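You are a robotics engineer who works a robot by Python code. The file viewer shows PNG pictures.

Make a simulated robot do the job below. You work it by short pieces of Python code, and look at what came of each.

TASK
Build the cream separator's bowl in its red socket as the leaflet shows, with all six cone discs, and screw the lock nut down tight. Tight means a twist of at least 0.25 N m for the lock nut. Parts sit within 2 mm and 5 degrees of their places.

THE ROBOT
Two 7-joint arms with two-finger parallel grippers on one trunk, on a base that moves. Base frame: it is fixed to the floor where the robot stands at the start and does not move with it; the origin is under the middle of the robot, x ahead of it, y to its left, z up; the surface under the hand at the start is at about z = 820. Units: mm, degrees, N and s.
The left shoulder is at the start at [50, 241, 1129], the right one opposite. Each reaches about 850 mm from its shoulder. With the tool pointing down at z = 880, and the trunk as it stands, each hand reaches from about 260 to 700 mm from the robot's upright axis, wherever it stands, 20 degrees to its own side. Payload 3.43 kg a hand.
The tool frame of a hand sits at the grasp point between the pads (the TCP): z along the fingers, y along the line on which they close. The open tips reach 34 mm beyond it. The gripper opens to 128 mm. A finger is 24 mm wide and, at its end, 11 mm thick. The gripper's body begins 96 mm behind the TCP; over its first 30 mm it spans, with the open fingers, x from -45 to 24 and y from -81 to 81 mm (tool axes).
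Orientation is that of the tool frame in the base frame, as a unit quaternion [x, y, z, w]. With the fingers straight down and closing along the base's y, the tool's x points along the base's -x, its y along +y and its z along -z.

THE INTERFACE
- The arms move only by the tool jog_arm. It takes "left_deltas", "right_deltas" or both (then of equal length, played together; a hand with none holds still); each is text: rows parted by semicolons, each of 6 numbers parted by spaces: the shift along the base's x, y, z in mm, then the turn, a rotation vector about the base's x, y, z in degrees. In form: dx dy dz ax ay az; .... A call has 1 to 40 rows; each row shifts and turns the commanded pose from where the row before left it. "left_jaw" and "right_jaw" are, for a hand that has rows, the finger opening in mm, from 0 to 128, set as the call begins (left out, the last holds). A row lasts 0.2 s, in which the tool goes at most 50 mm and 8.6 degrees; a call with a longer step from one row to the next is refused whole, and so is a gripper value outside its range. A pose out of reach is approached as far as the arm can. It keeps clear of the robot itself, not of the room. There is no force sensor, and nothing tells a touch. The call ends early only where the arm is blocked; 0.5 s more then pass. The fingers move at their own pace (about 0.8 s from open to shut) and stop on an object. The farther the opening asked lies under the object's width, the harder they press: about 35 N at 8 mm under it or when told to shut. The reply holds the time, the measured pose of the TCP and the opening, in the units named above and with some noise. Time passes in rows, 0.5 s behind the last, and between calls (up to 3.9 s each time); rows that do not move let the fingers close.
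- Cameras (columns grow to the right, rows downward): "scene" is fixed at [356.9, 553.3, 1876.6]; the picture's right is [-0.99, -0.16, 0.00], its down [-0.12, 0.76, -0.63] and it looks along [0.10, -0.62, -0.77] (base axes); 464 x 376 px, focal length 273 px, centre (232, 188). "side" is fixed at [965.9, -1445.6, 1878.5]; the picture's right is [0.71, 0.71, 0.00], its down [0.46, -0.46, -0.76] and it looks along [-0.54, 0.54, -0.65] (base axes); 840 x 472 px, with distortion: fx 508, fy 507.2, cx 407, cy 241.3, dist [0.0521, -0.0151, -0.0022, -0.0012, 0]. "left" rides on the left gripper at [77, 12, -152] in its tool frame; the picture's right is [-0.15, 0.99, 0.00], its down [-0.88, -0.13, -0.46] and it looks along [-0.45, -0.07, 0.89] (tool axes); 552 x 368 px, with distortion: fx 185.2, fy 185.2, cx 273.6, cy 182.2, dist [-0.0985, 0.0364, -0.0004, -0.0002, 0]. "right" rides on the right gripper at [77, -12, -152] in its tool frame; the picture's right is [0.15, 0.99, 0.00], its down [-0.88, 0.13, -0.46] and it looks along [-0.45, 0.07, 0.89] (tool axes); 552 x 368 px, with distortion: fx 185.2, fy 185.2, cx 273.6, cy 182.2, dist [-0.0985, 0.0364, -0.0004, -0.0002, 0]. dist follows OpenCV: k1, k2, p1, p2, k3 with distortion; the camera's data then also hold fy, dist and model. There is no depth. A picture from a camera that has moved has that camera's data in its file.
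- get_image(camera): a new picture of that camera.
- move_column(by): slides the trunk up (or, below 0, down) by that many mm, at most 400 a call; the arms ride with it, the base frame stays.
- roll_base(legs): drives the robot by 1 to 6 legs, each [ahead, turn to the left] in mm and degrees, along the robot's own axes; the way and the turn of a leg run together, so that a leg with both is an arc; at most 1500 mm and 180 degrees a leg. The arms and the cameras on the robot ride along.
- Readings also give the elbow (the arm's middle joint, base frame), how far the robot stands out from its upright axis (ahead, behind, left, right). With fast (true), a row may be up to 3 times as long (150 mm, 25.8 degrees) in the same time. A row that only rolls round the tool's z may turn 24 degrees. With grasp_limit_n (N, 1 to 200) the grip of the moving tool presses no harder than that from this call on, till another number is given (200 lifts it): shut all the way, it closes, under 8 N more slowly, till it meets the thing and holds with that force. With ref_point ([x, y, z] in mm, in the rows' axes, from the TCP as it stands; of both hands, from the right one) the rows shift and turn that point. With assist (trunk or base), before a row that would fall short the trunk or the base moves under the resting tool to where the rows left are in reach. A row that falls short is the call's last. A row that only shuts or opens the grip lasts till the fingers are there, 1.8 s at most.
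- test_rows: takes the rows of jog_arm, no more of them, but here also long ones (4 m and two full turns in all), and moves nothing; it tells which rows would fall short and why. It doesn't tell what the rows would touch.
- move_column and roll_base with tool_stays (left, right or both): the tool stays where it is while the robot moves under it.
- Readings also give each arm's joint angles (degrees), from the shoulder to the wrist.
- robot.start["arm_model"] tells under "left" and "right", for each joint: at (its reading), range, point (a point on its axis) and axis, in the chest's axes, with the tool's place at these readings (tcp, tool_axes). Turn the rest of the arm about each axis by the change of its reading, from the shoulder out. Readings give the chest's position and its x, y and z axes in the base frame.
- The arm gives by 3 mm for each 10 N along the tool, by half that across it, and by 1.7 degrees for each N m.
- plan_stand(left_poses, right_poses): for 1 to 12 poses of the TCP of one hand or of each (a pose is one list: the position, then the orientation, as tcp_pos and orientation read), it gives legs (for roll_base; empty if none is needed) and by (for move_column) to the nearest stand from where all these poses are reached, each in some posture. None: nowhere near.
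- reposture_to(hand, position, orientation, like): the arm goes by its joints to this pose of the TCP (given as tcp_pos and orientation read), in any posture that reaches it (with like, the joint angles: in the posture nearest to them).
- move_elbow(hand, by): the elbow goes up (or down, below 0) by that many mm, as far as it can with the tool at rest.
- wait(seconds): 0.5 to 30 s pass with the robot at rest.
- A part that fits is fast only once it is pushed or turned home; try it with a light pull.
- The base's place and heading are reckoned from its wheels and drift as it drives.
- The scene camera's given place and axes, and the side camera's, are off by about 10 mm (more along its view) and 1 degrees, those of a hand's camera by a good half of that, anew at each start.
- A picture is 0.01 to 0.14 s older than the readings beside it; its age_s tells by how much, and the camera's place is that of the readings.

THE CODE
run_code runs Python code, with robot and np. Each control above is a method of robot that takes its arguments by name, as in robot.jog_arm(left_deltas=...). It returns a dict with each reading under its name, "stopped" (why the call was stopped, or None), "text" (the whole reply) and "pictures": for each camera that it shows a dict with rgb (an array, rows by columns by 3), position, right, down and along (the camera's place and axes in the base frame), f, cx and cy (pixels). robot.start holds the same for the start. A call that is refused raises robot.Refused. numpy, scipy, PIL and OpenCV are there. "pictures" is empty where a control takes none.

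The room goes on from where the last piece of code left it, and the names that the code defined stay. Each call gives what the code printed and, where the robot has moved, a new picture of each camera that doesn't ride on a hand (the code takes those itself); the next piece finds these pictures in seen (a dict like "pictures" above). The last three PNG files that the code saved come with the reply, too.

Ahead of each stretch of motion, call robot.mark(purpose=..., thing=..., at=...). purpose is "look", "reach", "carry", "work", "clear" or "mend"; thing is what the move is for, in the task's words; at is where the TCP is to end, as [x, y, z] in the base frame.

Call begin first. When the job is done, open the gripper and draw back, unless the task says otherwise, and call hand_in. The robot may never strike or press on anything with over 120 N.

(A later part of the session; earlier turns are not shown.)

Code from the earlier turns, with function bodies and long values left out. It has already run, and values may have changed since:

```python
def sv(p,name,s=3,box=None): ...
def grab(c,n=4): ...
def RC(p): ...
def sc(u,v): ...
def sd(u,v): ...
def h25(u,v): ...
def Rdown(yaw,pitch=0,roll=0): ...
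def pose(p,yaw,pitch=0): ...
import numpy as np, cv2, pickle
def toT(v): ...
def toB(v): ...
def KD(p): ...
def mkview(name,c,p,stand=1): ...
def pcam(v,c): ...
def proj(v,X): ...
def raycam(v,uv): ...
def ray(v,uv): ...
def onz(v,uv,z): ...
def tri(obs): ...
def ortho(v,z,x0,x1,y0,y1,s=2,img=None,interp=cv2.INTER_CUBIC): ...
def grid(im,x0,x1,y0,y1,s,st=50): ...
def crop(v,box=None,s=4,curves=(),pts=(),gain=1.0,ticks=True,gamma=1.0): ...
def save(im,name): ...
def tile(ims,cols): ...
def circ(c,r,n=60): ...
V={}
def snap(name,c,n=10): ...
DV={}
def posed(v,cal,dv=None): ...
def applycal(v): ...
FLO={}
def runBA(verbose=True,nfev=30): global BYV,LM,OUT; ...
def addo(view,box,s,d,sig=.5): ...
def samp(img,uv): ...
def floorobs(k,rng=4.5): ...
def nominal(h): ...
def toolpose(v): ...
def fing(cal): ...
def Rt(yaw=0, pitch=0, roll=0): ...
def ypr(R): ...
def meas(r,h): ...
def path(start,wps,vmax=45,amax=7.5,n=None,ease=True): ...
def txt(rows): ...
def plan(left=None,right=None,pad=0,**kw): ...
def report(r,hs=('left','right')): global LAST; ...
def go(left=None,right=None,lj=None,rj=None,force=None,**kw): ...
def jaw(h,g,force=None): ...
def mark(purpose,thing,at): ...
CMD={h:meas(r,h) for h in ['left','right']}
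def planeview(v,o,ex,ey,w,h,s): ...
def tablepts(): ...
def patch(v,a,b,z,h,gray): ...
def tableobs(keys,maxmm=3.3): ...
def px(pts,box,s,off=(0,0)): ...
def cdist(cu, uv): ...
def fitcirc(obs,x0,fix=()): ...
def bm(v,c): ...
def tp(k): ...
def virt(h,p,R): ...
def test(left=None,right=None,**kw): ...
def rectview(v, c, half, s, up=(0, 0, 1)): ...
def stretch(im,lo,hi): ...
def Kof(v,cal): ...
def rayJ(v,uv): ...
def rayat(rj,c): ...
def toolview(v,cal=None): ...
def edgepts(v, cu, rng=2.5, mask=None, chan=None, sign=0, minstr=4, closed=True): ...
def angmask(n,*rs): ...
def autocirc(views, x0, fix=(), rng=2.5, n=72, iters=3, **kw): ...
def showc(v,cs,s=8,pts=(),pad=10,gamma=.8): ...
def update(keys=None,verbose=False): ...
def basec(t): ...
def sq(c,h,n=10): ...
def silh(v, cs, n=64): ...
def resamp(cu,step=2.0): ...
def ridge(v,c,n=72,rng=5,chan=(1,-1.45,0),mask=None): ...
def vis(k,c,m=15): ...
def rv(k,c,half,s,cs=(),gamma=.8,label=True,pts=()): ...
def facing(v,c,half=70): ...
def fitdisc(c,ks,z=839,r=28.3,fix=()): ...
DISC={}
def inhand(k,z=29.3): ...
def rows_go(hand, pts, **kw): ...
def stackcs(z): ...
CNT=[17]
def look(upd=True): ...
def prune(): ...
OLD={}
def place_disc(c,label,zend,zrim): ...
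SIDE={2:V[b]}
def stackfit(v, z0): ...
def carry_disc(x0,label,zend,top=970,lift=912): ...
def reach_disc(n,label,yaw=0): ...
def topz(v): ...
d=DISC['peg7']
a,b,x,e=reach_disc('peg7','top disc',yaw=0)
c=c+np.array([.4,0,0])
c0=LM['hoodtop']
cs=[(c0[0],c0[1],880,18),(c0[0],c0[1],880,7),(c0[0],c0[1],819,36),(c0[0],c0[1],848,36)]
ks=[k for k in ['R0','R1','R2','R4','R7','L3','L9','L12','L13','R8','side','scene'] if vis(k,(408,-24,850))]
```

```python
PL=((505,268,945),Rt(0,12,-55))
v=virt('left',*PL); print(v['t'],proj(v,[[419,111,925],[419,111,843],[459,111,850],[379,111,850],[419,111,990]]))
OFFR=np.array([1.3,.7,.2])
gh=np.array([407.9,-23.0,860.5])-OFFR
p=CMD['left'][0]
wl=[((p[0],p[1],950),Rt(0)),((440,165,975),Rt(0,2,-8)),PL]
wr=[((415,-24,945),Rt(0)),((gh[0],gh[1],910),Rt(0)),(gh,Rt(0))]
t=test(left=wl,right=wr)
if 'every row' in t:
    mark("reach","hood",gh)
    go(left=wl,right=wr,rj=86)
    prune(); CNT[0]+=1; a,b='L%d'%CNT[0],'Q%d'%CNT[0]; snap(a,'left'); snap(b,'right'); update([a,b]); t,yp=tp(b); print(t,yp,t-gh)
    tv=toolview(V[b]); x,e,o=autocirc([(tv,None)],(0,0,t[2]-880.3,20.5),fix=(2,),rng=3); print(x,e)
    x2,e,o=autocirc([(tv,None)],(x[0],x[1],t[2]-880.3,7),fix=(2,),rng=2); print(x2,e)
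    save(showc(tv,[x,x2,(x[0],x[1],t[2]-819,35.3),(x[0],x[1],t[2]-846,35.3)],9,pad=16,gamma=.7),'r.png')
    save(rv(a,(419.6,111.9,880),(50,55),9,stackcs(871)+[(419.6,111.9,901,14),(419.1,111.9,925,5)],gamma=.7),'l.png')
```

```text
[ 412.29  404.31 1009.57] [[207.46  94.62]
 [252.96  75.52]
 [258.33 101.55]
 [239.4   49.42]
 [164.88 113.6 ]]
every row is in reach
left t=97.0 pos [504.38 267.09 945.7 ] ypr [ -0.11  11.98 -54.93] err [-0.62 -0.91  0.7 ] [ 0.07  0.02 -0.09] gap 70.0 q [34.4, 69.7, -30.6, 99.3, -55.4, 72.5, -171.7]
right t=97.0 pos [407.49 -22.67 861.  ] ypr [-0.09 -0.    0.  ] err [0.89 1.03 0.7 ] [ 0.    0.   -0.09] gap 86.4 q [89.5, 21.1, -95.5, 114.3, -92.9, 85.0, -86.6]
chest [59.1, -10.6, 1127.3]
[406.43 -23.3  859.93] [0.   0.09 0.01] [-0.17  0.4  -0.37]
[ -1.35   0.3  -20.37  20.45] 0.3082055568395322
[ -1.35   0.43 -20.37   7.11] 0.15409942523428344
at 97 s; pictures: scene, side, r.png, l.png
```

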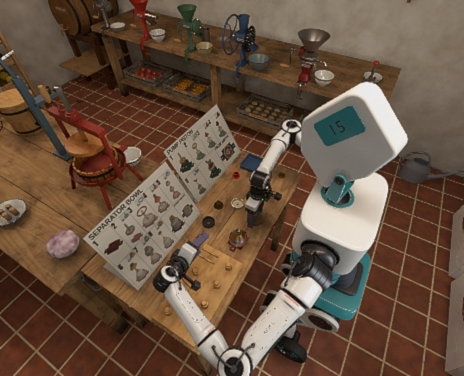

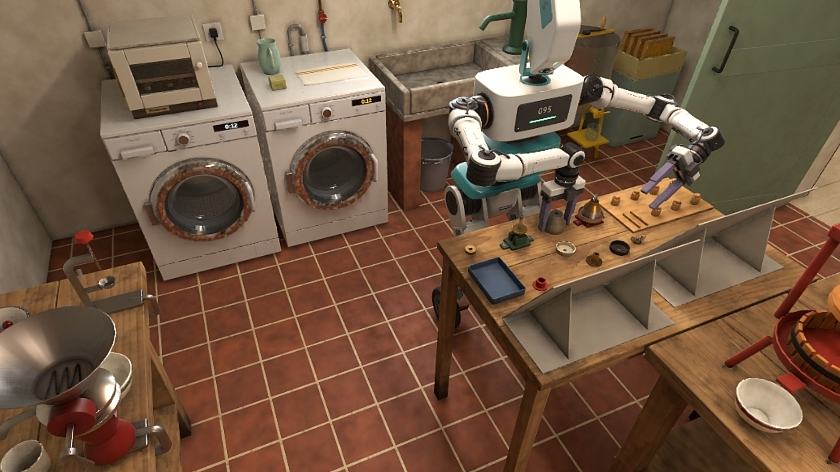

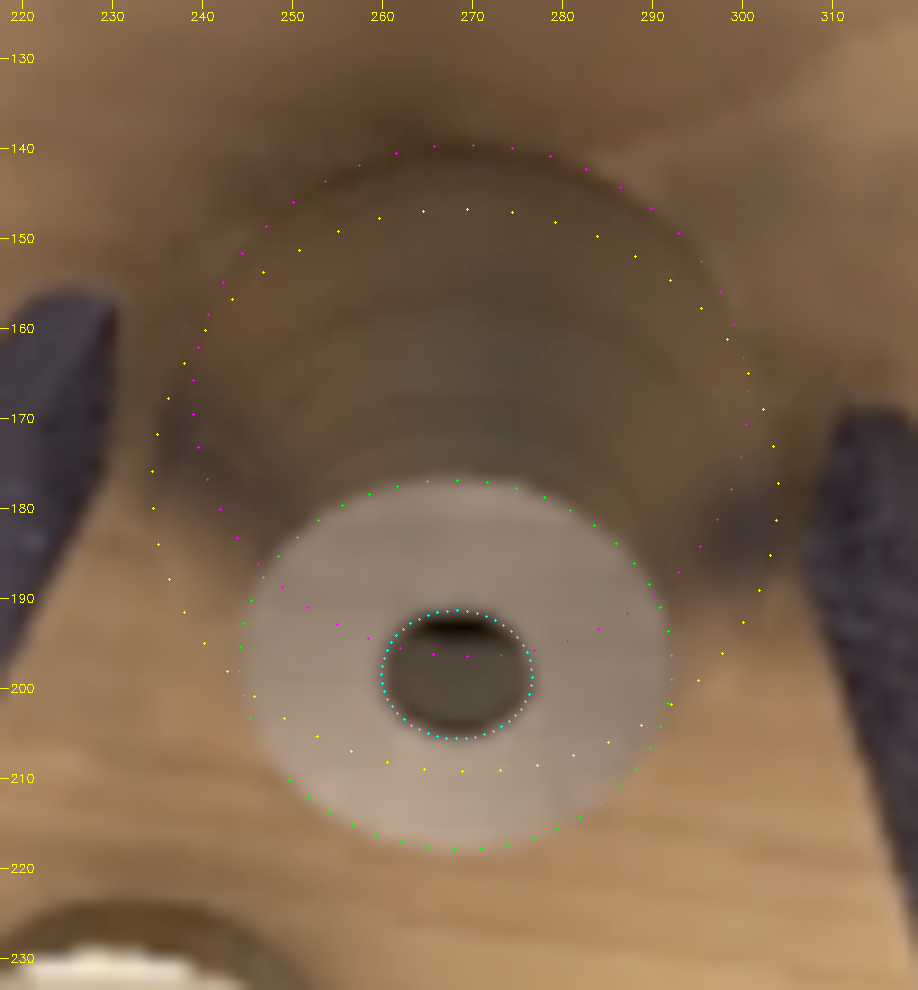

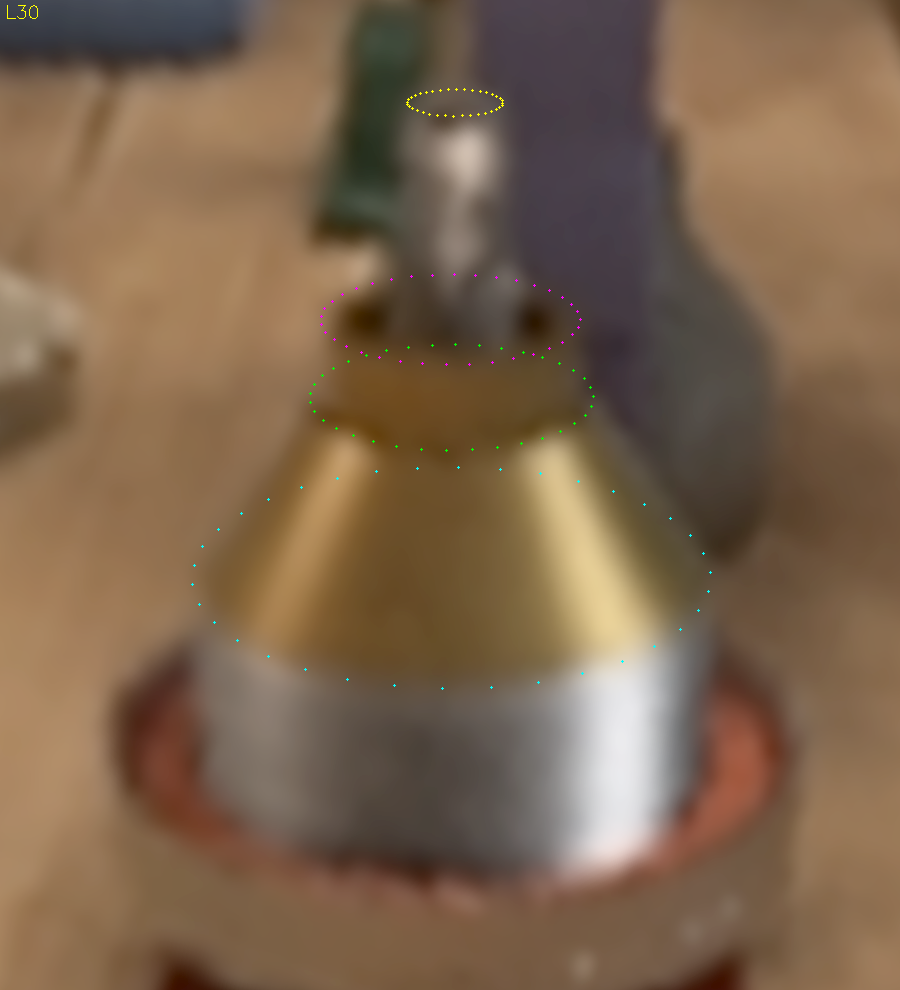

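```python
jaw('right',0,force=30)
snap('Qhb','right'); tv=toolview(V['Qhb']); xh,e,o=autocirc([(tv,None)],(x2[0],0,x2[2],7.1),fix=(2,),rng=2); print('in hand',xh,e)
SP=np.array([419.2,111.9]); OFFR=np.array([.6,.6,0])
h=np.array([SP[0]+xh[0]-OFFR[0],SP[1]-xh[1]-OFFR[1],917.])
mark("carry","hood",(h[0],h[1],890))
wr=[((gh[0],gh[1]+2,905),Rt(0)),((413,45,980),Rt(0)),((h[0],h[1]-3,984),Rt(0)),((h[0],h[1],962),Rt(0))]
rows=path(CMD['right'],wr,vmax=38); zs=[962,942,926,918.5,917]
rows=np.r_[rows,[[0,0,b_-a_,0,0,0] for a_,b_ in zip(zs,zs[1:])]]
r=robot.jog_arm(right_deltas=txt(rows)); CMD['right']=(h,Rt(0)); report(r,['right'])
def look2(upd=True):
    CNT[0]+=1; a,b='S%d'%CNT[0],'Q%d'%CNT[0]
    for k in [k for k in V if k[0]=='S' and k[1:].isdigit() or k.endswith('b')]: OLD[k]=V.pop(k); FLO.pop(k,None)
    snap(a,'left'); snap(b,'right')
    if upd: update([a,b])
    return a,b
a,b=look2(); t,yp=tp(b); print(t,yp,t-h)
tv=toolview(V[b]); x2,e,o=autocirc([(tv,None)],xh,fix=(2,),rng=2); print(x2,e)
R_,t_=toolpose(V[b]); c=t_+R_@xh[:3]; print('hole',c,'miss',c[:2]-SP)
cs=[(c[0],c[1],c[2],7.1),(c[0],c[1],c[2],20.5),(SP[0],SP[1],925,5),(SP[0],SP[1],851,39.7)]
save(showc(V[b],cs,10,pad=12,gamma=.7),'r.png')
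save(rv(a,(419.6,111.9,890),(55,60),8,[cs[1],(c[0],c[1],c[2]-61.3,35.3),cs[3]],gamma=.7),'l.png')
```

```text
right t=98.0 pos [408.86 -24.29 860.1 ] ypr [-0.09 -0.11 -0.02] err [ 2.26 -0.59 -0.2 ] [-0.02  0.11 -0.09] gap 70.4 q [89.5, 21.0, -95.5, 114.1, -92.8, 85.0, -86.7]
chest [59.2, -10.7, 1127.4]
in hand [ -1.24   0.36 -20.37   7.07] 0.1653012637856895
right t=100.7 pos [417.29 111.13 916.2 ] ypr [-0.09 -0.11 -0.02] err [-0.06  0.19 -0.8 ] [-0.02  0.11 -0.09] gap 70.4 q [96.1, -3.7, -91.2, 89.6, -84.0, 88.4, -86.8]
chest [59.2, -11.0, 1127.8]
[417.36 110.74 916.62] [-0.01  0.07  0.01] [-0.   -0.2  -0.38]
[ -1.19   0.45 -20.37   6.96] 0.3322342838860582
hole [418.57 111.1  936.99] miss [-0.63 -0.8 ]
at 101 s; pictures: scene, side, r.png, l.png
```

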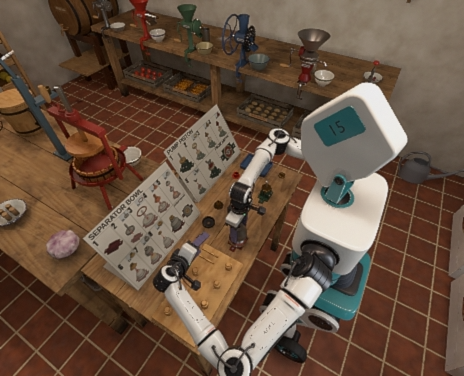

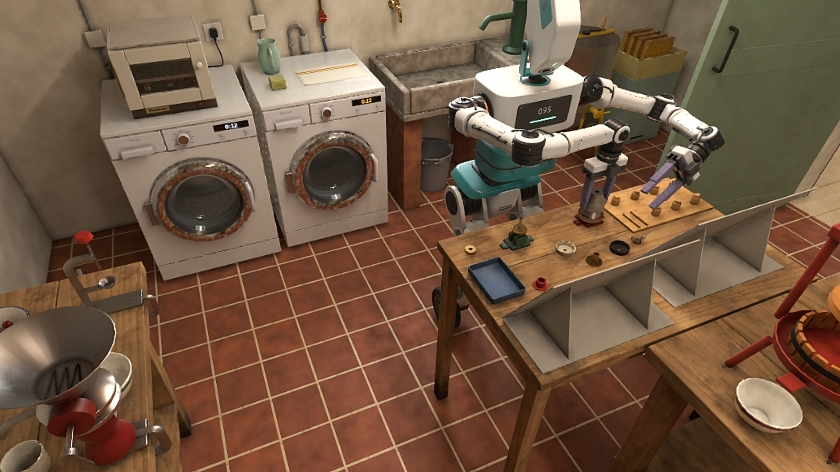

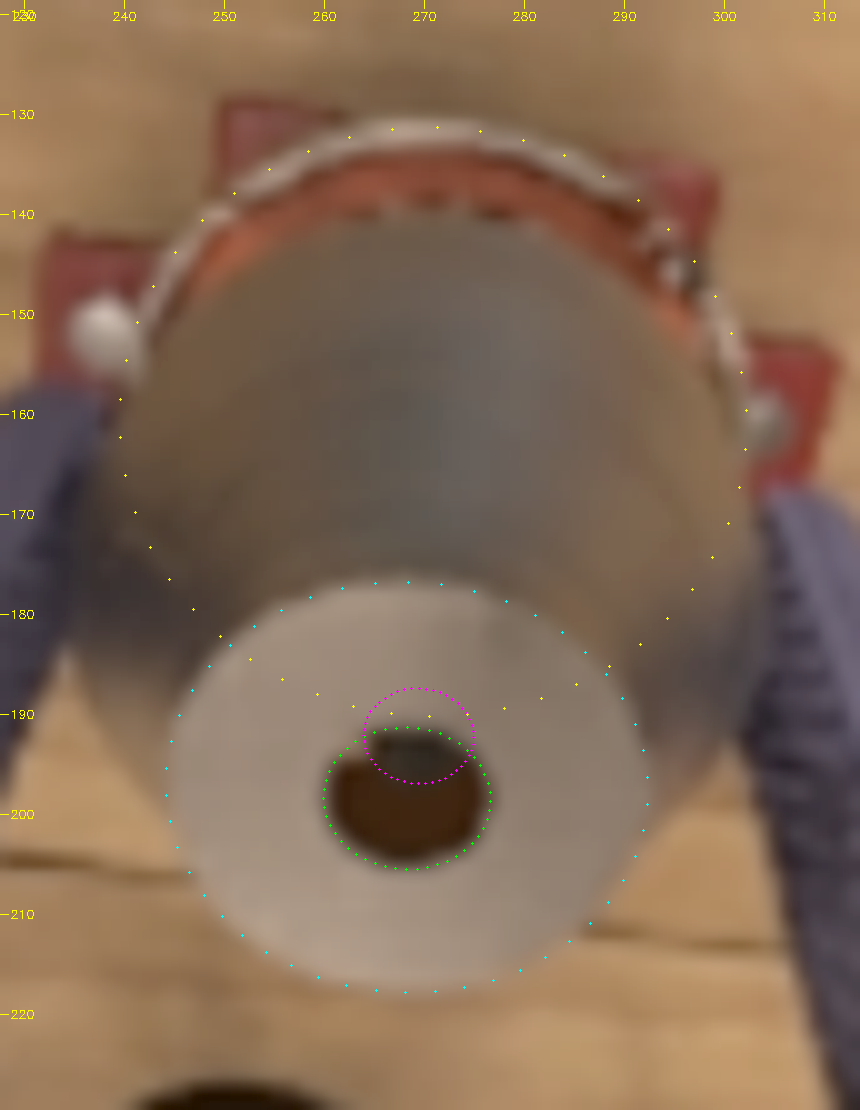

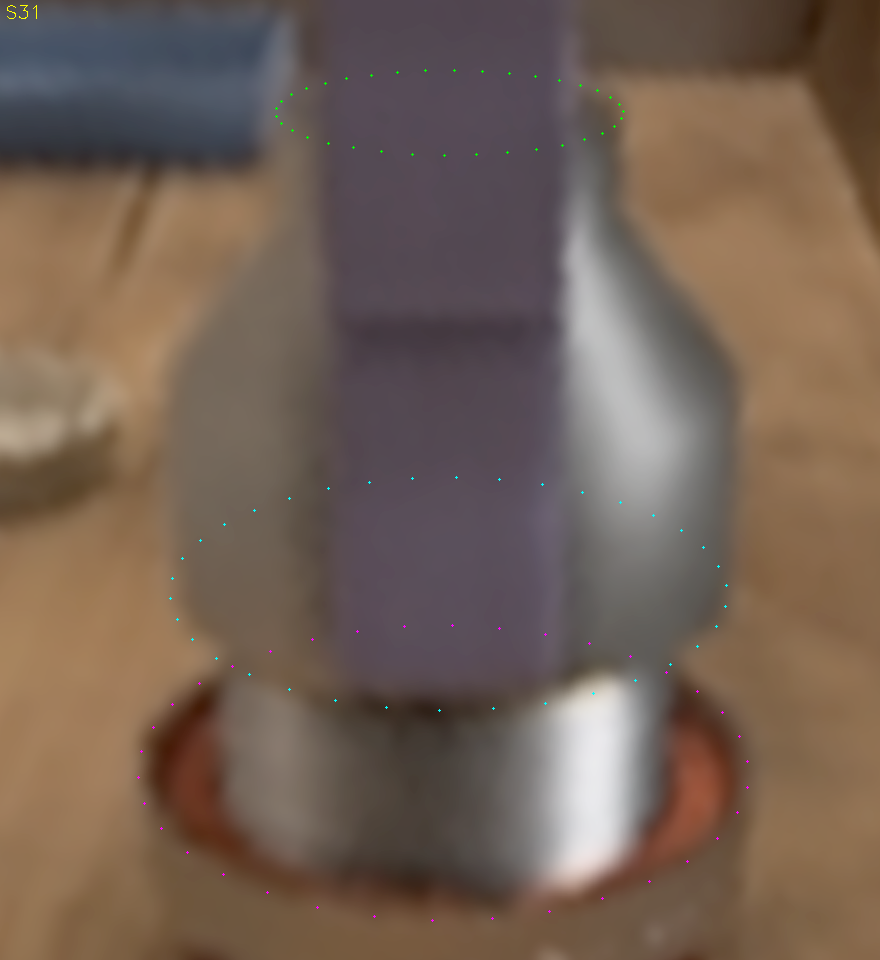

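```python
h2=h+[.7,.7,0]
rows_go('right',[(h2[0],h2[1],z) for z in (915,909,902,895,890.5,888.5)])
a,b=look2(); t,yp=tp(b); print(t,yp,t-CMD['right'][0])
tv=toolview(V[b]); x2,e,o=autocirc([(tv,None)],(xh[0],xh[1],xh[2],20.5),fix=(2,),rng=2); print(x2,e)
R_,t_=toolpose(V[b]); c=t_+R_@xh[:3]; print('hole',c,'miss',c[:2]-SP)
cs=[(c[0],c[1],c[2],7.1),(c[0],c[1],c[2],20.5),(SP[0],SP[1],925,5),(SP[0],SP[1],851,39.7)]
save(showc(V[b],cs,10,pad=12,gamma=.7),'r.png')
save(rv(a,(419.6,111.9,880),(55,60),8,[cs[1],(c[0],c[1],c[2]-61.3,35.3),cs[3]],gamma=.7),'l.png')
```

```text
right t=102.2 pos [418.8  111.38 888.6 ] ypr [0.02 0.11 0.02] err [ 0.74 -0.25  0.1 ] [ 0.02 -0.11  0.02] gap 70.4 q [93.5, -4.1, -93.8, 89.4, -86.5, 86.0, -86.7]
chest [59.1, -11.1, 1127.9]
[417.77 112.36 888.64] [-0.01  0.1   0.05] [-0.29  0.73  0.14]
[ -1.28   0.38 -20.37  20.54] 0.44148193766733795
hole [418.98 112.71 909.02] miss [-0.22  0.81]
at 102 s; pictures: scene, side, r.png, l.png
```

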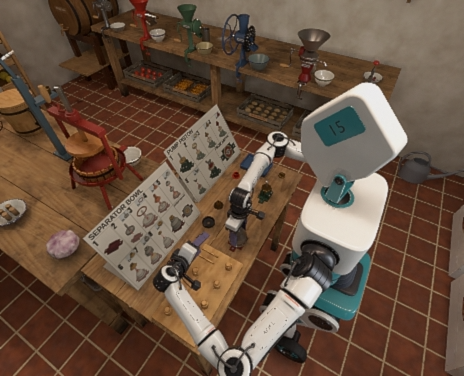

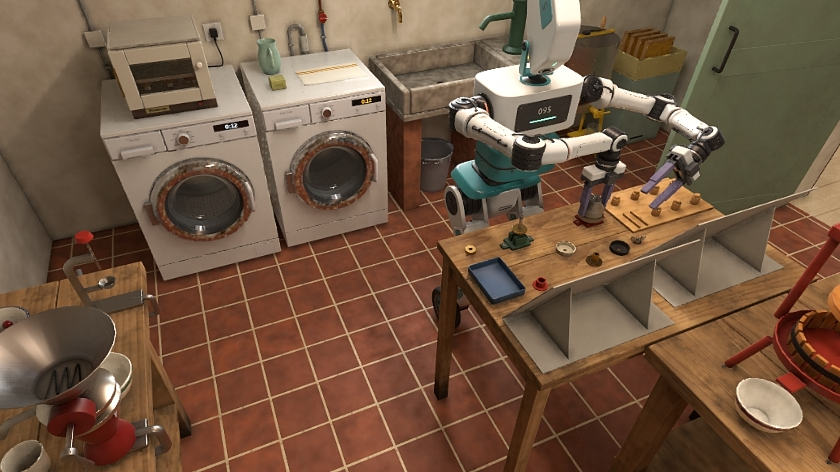

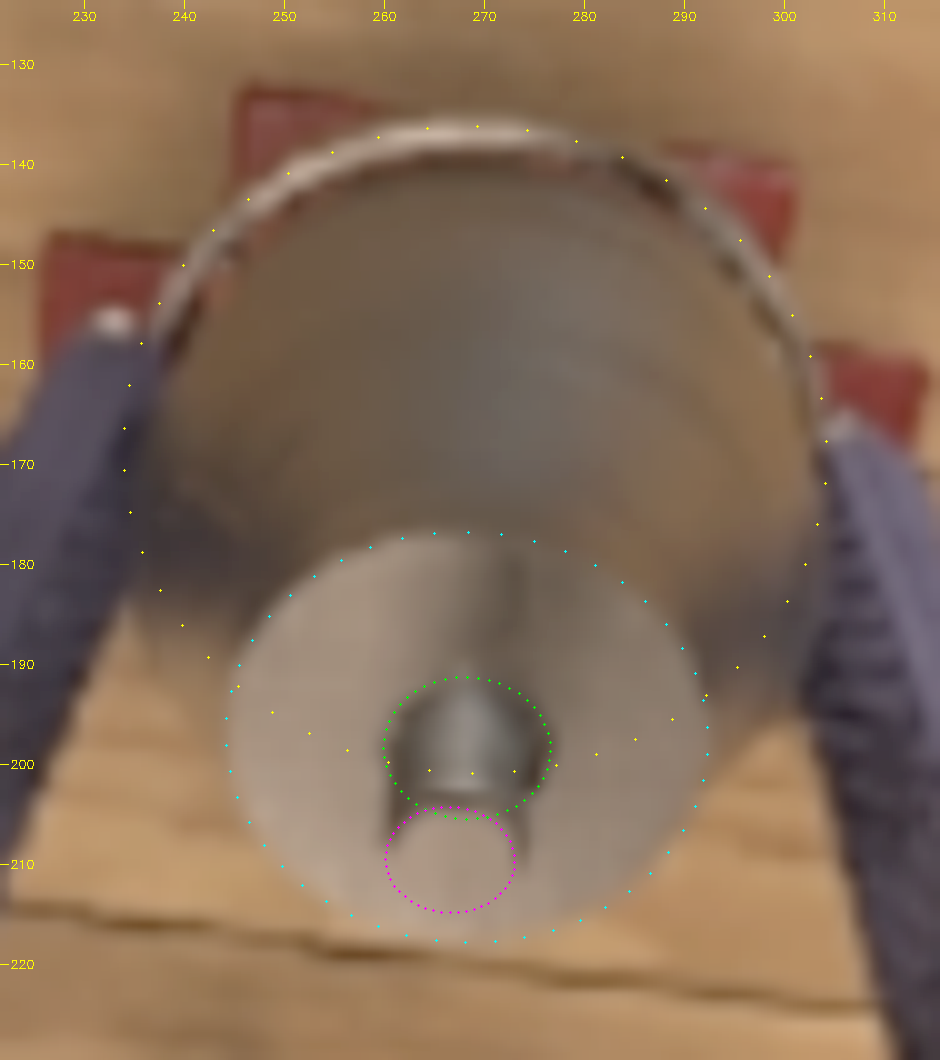

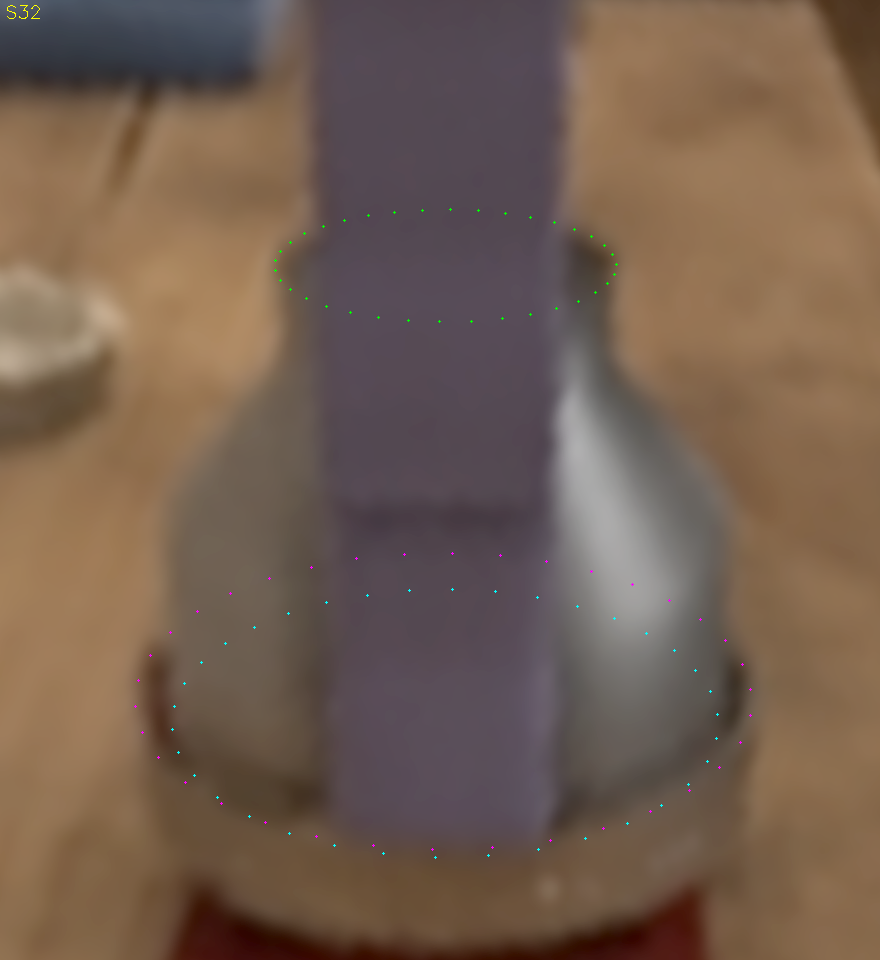

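```python
c0=LM['nut']; print(c0)
cs=[(c0[0],c0[1],832,18),(c0[0],c0[1],832,6.5),(c0[0],c0[1],819,18)]
ks=[k for k in ['R0','R1','R2','R4','R5','L1','L0','Q30','Q31','side','scene','L12'] if vis(k,(408,-336,826),5)]
save(tile([rv(k,(c0[0],c0[1],826),(30,30),6,cs) for k in ks],4),'r.png')
p=CMD['right'][0]
test(right=[((p[0],p[1],985),Rt(0)),((410,-300,985),Rt(0)),((408,-336,930),Rt(0)),((408,-336,856),Rt(0))])
o=np.r_[[[0,0,60,0,0,0]],[[0,0,0,0,0,20]]*4,[[0,0,0,0,0,-20]]*17]
print(robot.test_rows(right_deltas=txt(o))['text'])
```

```text
[ 408.34 -335.3   833.49]
every row is in reach
every row is in reach
at 102 s; pictures: scene, side, r.png
```

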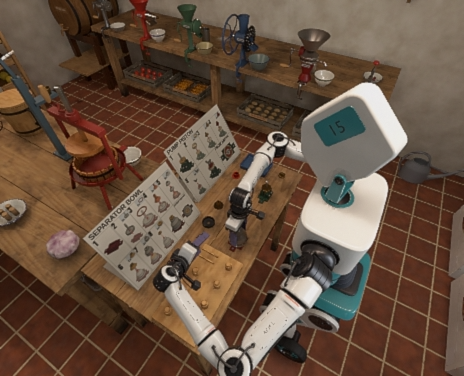

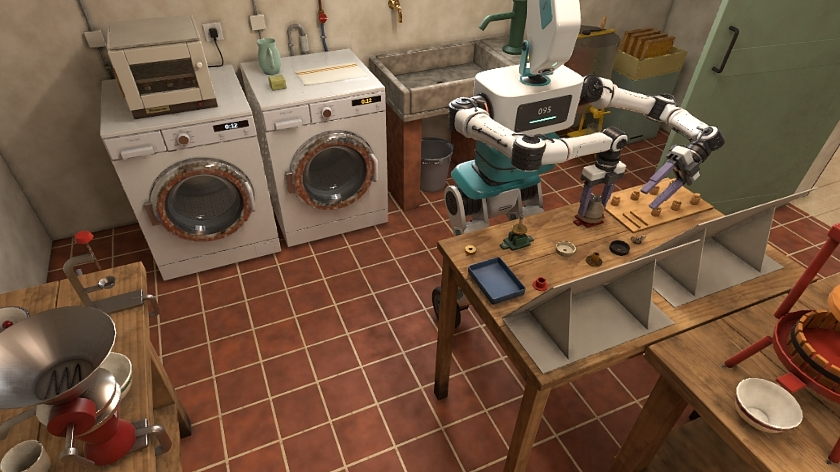

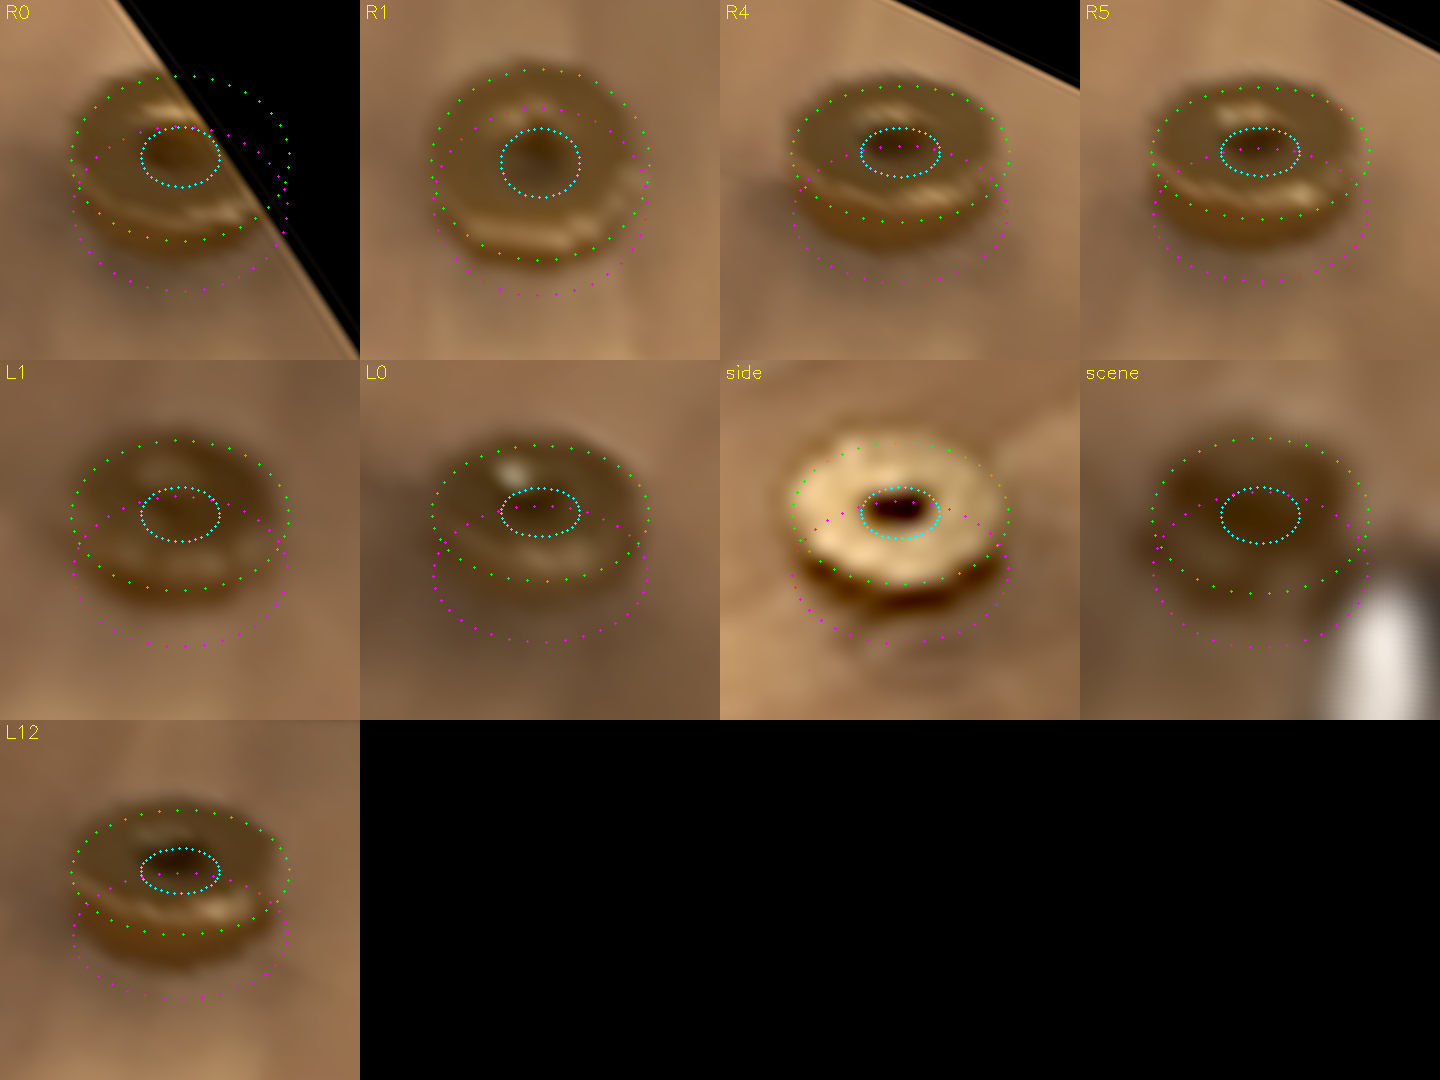

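```python
mark("clear","hood",(p[0],p[1],965))
jaw('right',80)
gn=np.array([408.5,-335.5,856.8])-[.3,.3,0]
wr=[((p[0],p[1],950),Rt(0)),((416,75,988),Rt(0)),((410,-250,988),Rt(0)),((gn[0],gn[1]+8,930),Rt(0)),((gn[0],gn[1],885),Rt(0)),(gn,Rt(0))]
mark("reach","lock nut",gn)
go(right=wr,vmax=44)
a,b=look2(); t,yp=tp(b); print(t,yp,t-gn)
tv=toolview(V[b]); x,e,o=autocirc([(tv,[(110,250)])],(0,0,t[2]-834,18),fix=(2,),rng=3); print(x,e)
save(crop(tv,(225,135,315,210),12,gamma=.7,curves=[proj(tv,circ(x[:3],x[3]))]),'r.png')
SH=V[a]
save(rv(a,(419.6,111.9,880),(55,60),8,[(419.2,112.2,909,20.5),(419.2,111.9,925,5),(419.2,111.9,851,39.7)],gamma=.7),'l.png')
```

```text
right t=103.0 pos [418.86 111.51 888.4 ] ypr [0.02 0.11 0.02] err [ 0.8  -0.12 -0.1 ] [ 0.02 -0.11  0.02] gap 80.4 q [93.5, -4.1, -93.8, 89.3, -86.5, 86.0, -86.7]
chest [59.1, -11.0, 1127.9]
right t=106.5 pos [ 408.6  -335.02  858.4 ] ypr [0.02 0.11 0.02] err [0.4  0.78 1.6 ] [ 0.02 -0.11  0.02] gap 80.4 q [81.8, 79.9, -88.0, 124.4, -94.6, 85.8, -135.3]
chest [59.0, -11.0, 1128.0]
[ 407.71 -335.23  857.51] [ 0.02 -0.02  0.04] [-0.49  0.57  0.71]
[-1.51 -0.69 23.51 18.23] 0.5041901205824149
at 106 s; pictures: scene, side, r.png, l.png
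```

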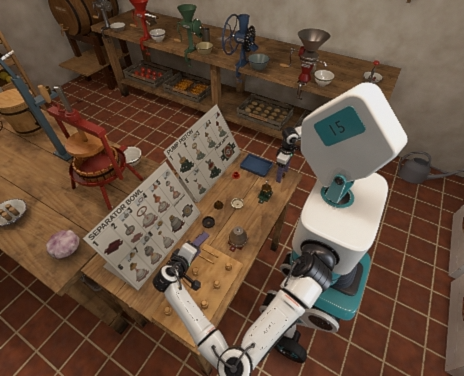

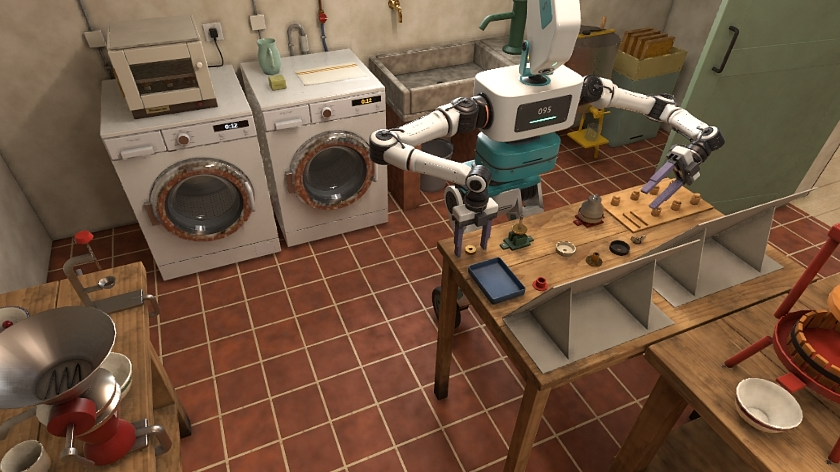

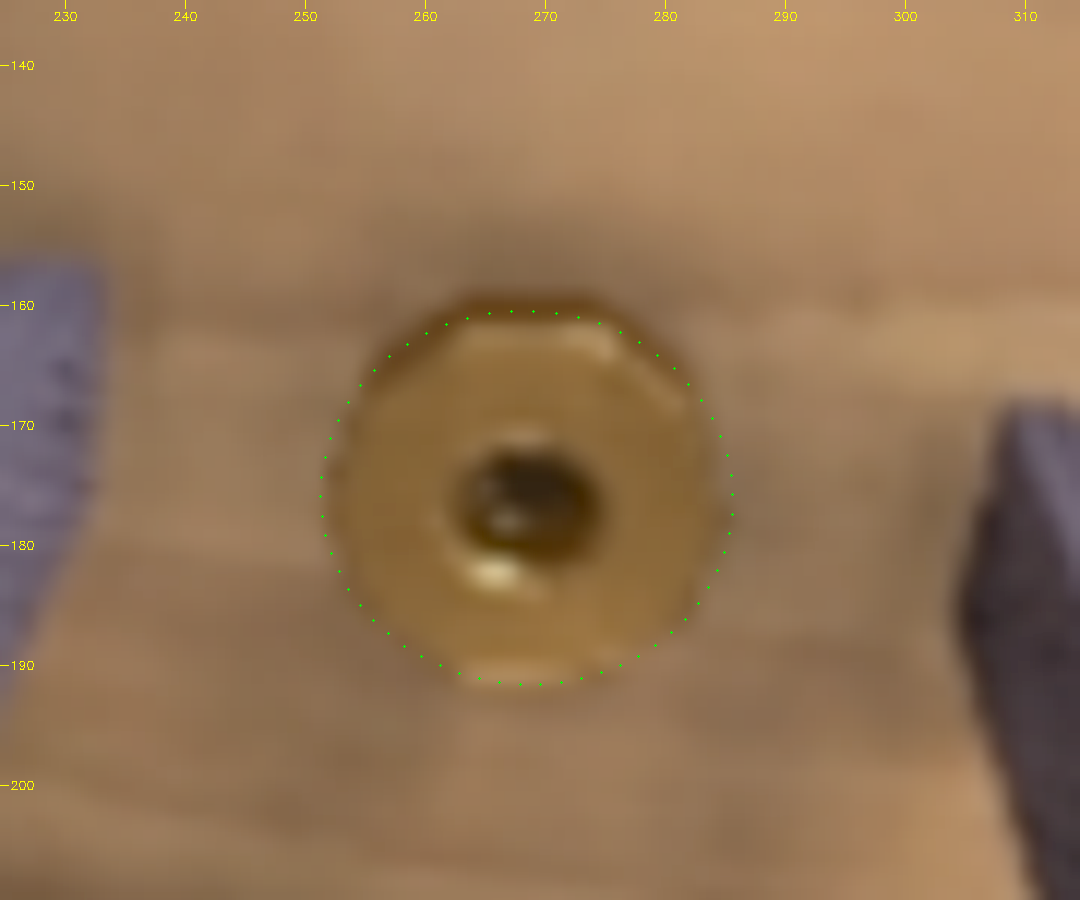

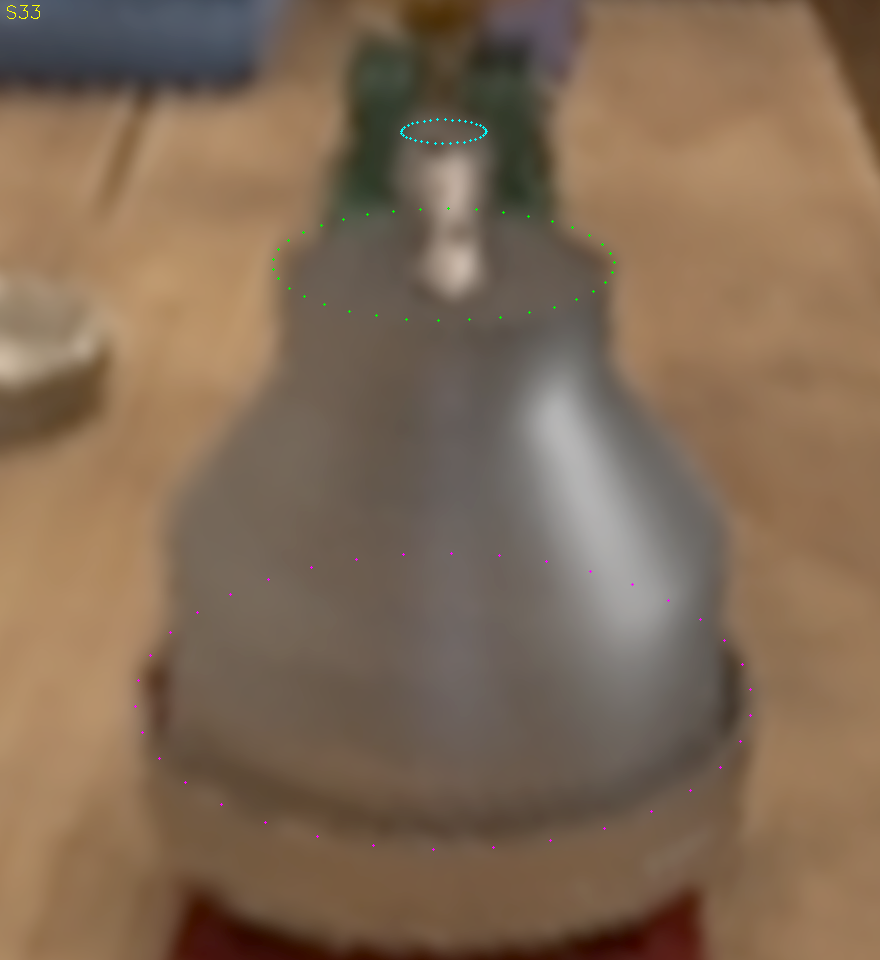

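```python
def octa(c,ap,ang,n=8,m=6):
    R=ap/np.cos(np.pi/n); A=np.radians(ang)+np.pi/n+np.arange(n+1)*2*np.pi/n; Vx=np.c_[R*np.cos(A),R*np.sin(A),0*A]
    return np.array(c)+np.concatenate([Vx[i]+(Vx[i+1]-Vx[i])*np.linspace(0,1,m,endpoint=False)[:,None] for i in range(n)])
snap(b,'right',30); DV.pop('x',None); applycal(V[b])
B=(385,433,-360,-312)
im=ortho(V[b],834,*B,16); im=stretch(im,20,170)
im2=im.copy()
for q in octa((409.1,-335.9,834),17,8.4): cv2.circle(im2,(int((B[3]-q[1])*16),int((B[1]-q[0])*16)),1,(0,255,0),-1)
save(tile([grid(im,*B,16,10),im2],2),'r.png')
```

```text
at 106 s; pictures: r.png
```

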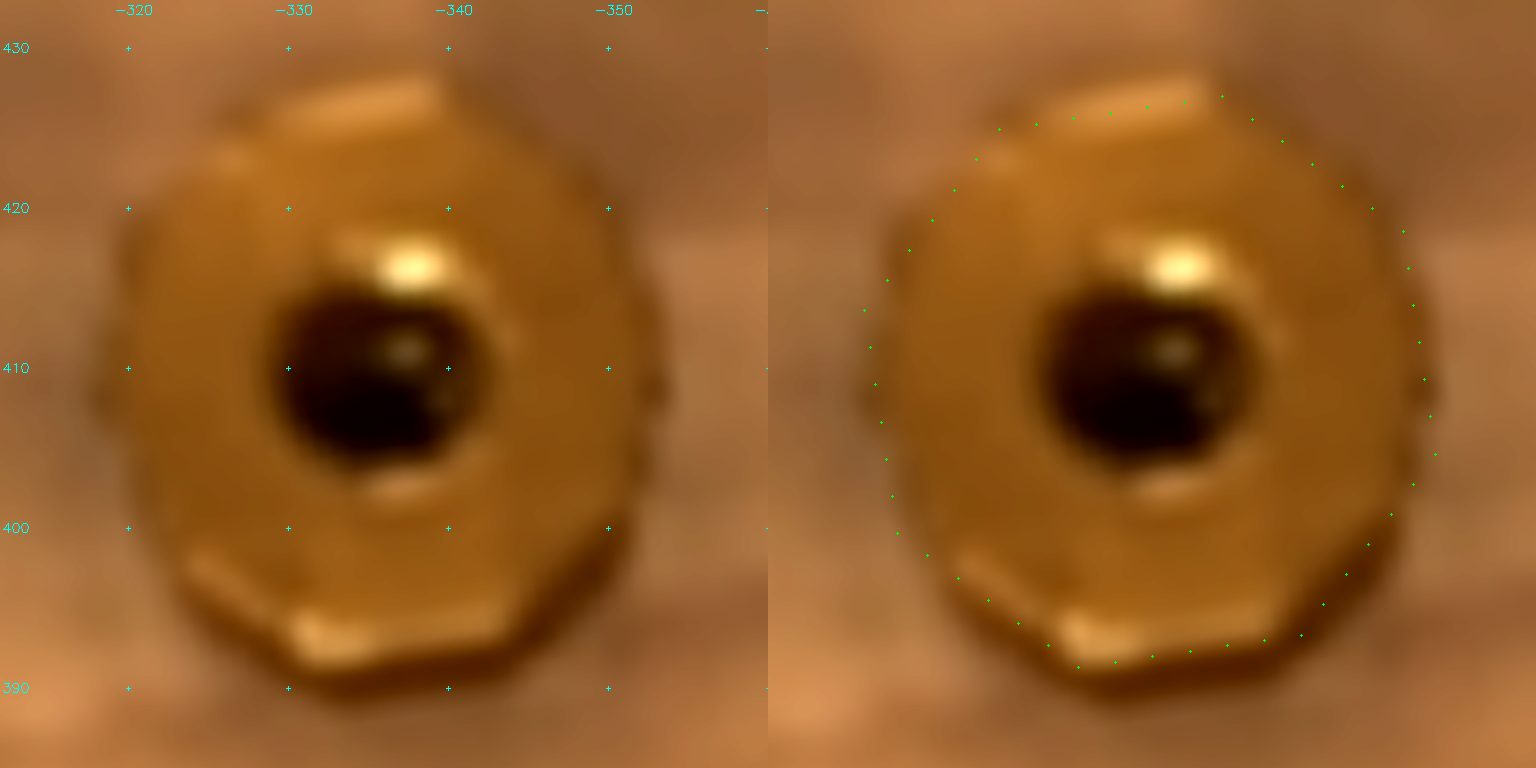

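```python
rows_go('right',[gn+[1.5,-.5,-.5]],right_jaw=0,grasp_limit_n=20)
r=LAST
if r['right_finger_gap']>40: jaw('right',0)
snap('Qnb','right',30); tv=toolview(V['Qnb']); print(tp('Qnb'))
B=(-24,24,-26,26)
im=stretch(ortho(tv,22.6,*B,16),20,170)
x,e,o=autocirc([(tv,[(130,230)])],(0,0,22.6,18),fix=(2,3),rng=2.5); print(x,e)
x2,e,o=autocirc([(tv,None)],(0,0,22.6,6.5),fix=(2,),rng=2.5); print(x2,e)
save(tile([grid(im,*B,16,10),showc(tv,[x,x2],14,pad=10,gamma=.7)],2),'r.png')
```

```text
right t=107.7 pos [ 409.76 -335.54  856.7 ] ypr [0.02 0.11 0.02] err [0.06 0.76 0.4 ] [ 0.02 -0.11  0.02] gap 55.5 q [81.7, 79.6, -87.9, 124.0, -94.6, 85.8, -135.4]
chest [59.1, -11.0, 1128.0]
right t=108.4 pos [ 409.8  -335.63  856.7 ] ypr [0.02 0.11 0.02] err [0.1  0.67 0.4 ] [ 0.02 -0.11  0.02] gap 35.0 q [81.7, 79.6, -87.9, 124.1, -94.6, 85.8, -135.4]
chest [59.1, -11.0, 1128.0]
(array([ 410.2 , -334.84,  856.98]), array([0.06, 0.05, 0.02]))
[ 0.5  -0.92 22.6  18.  ] 0.584178149285785
[ 0.09  0.27 22.6   6.38] 0.24451838136330864
at 109 s; pictures: scene, side, r.png
```

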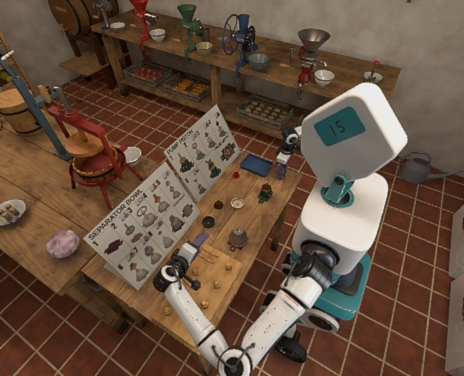

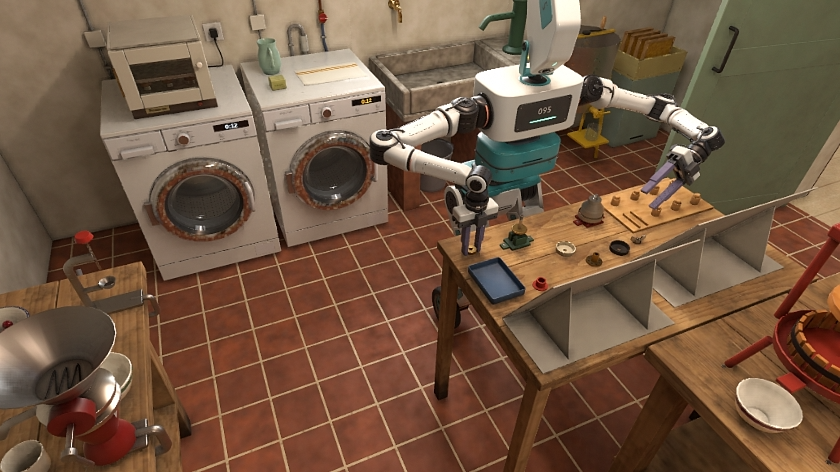

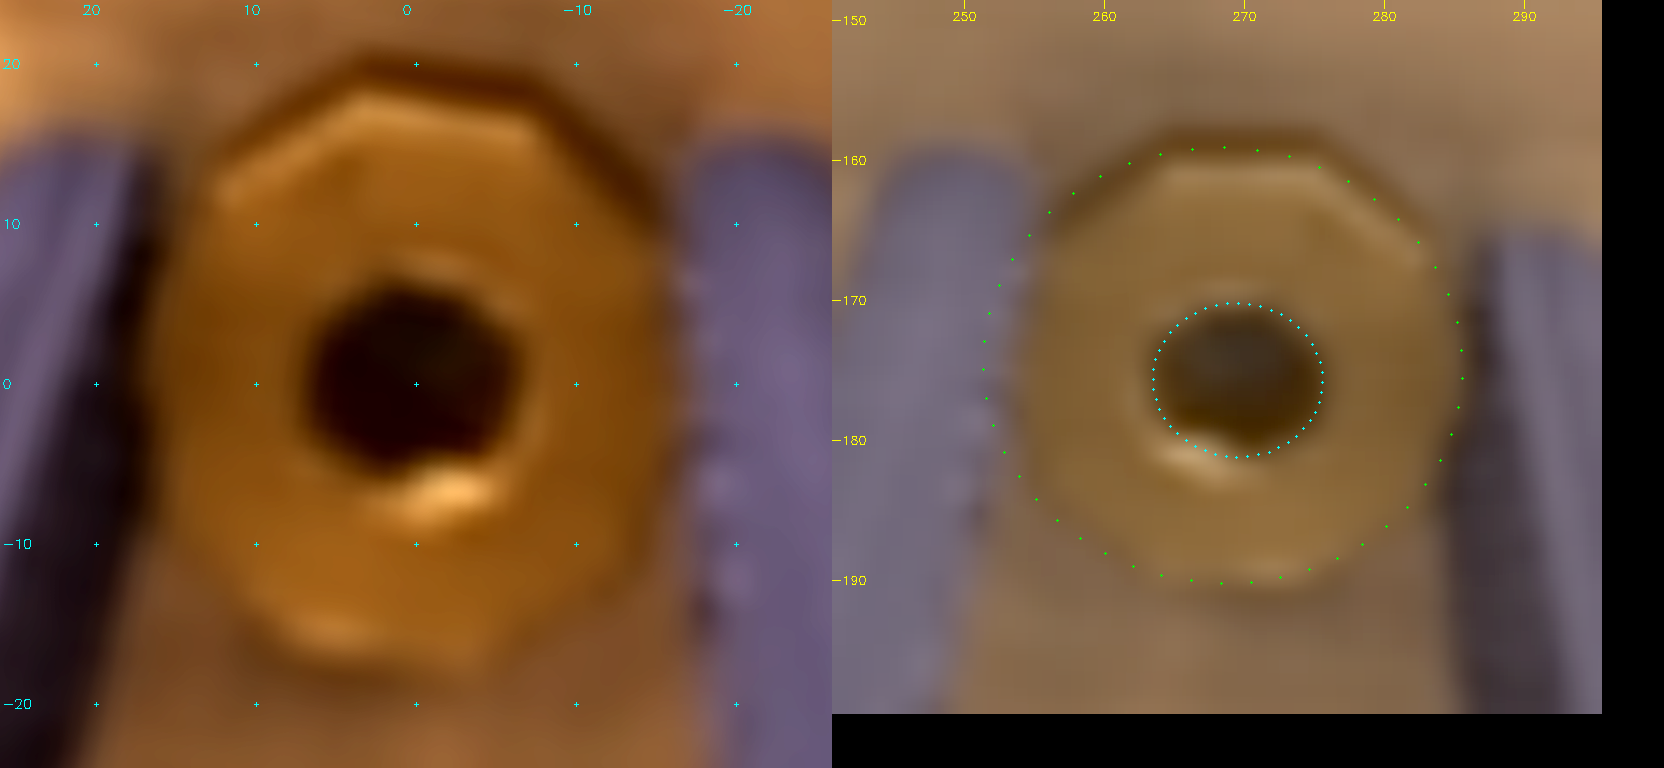

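```python
NUT=np.array([0.1,0.3,22.6]); p=CMD['right'][0]
SP=np.array([419.1,112.0]); OFFR=np.array([0,.3,0])
Y0=78
n_=Rt(Y0).apply(NUT); h=np.array([SP[0]-n_[0]-OFFR[0],SP[1]-n_[1]-OFFR[1],967.5])
wr=[((p[0],p[1],895),Rt(0)),((411,-270,985),Rt(8)),((415,-100,995),Rt(38)),((h[0],h[1]-15,992),Rt(Y0-2)),((h[0],h[1],980),Rt(Y0))]
rows=np.r_[path(CMD['right'],wr,vmax=44,amax=8),[[0,0,-9,0,0,0],[0,0,-3,0,0,0],[0,0,-.5,0,0,0]]]
t=robot.test_rows(right_deltas=txt(rows))['text']; print(t,len(rows))
if 'every row' in t:
    mark("carry","lock nut",h)
    r=robot.jog_arm(right_deltas=txt(rows)); CMD['right']=(h,Rt(Y0)); report(r,['right'])
    a,b=look2(); t,yp=tp(b); print(t,yp,t-h)
    tv=toolview(V[b]); x2,e,o=autocirc([(tv,None)],(*NUT,6.4),fix=(2,),rng=2); print(x2,e)
    R_,t_=toolpose(V[b]); c=t_+R_@NUT; print('hole',c,'miss',c[:2]-SP)
    cs=[(c[0],c[1],c[2],6.4),(c[0],c[1],c[2],18),(SP[0],SP[1],925,5),(SP[0],SP[1],909,20.5),(SP[0],SP[1],851,39.7)]
    save(showc(V[b],cs,12,pad=8,gamma=.7),'r.png')
    save(rv(a,(419.6,111.9,925),(40,35),12,[cs[1],cs[2],cs[3]],gamma=.7),'l.png')
```

```text
every row is in reach 17
right t=112.5 pos [420.69 112.32 968.4 ] ypr [78.23  0.16  0.3 ] err [1.28 0.59 0.9 ] [0.22 0.26 0.23] gap 33.2 q [96.6, -4.4, -83.0, 87.2, -83.5, 96.6, -165.7]
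chest [58.9, -9.7, 1129.8]
[419.31 112.48 968.07] [78.19  0.08  0.31] [-0.1   0.74  0.57]
[ 0.27  0.48 22.6   6.7 ] 0.4392880924356395
hole [418.89 112.5  945.47] miss [-0.21  0.5 ]
at 112 s; pictures: scene, side, r.png, l.png
```

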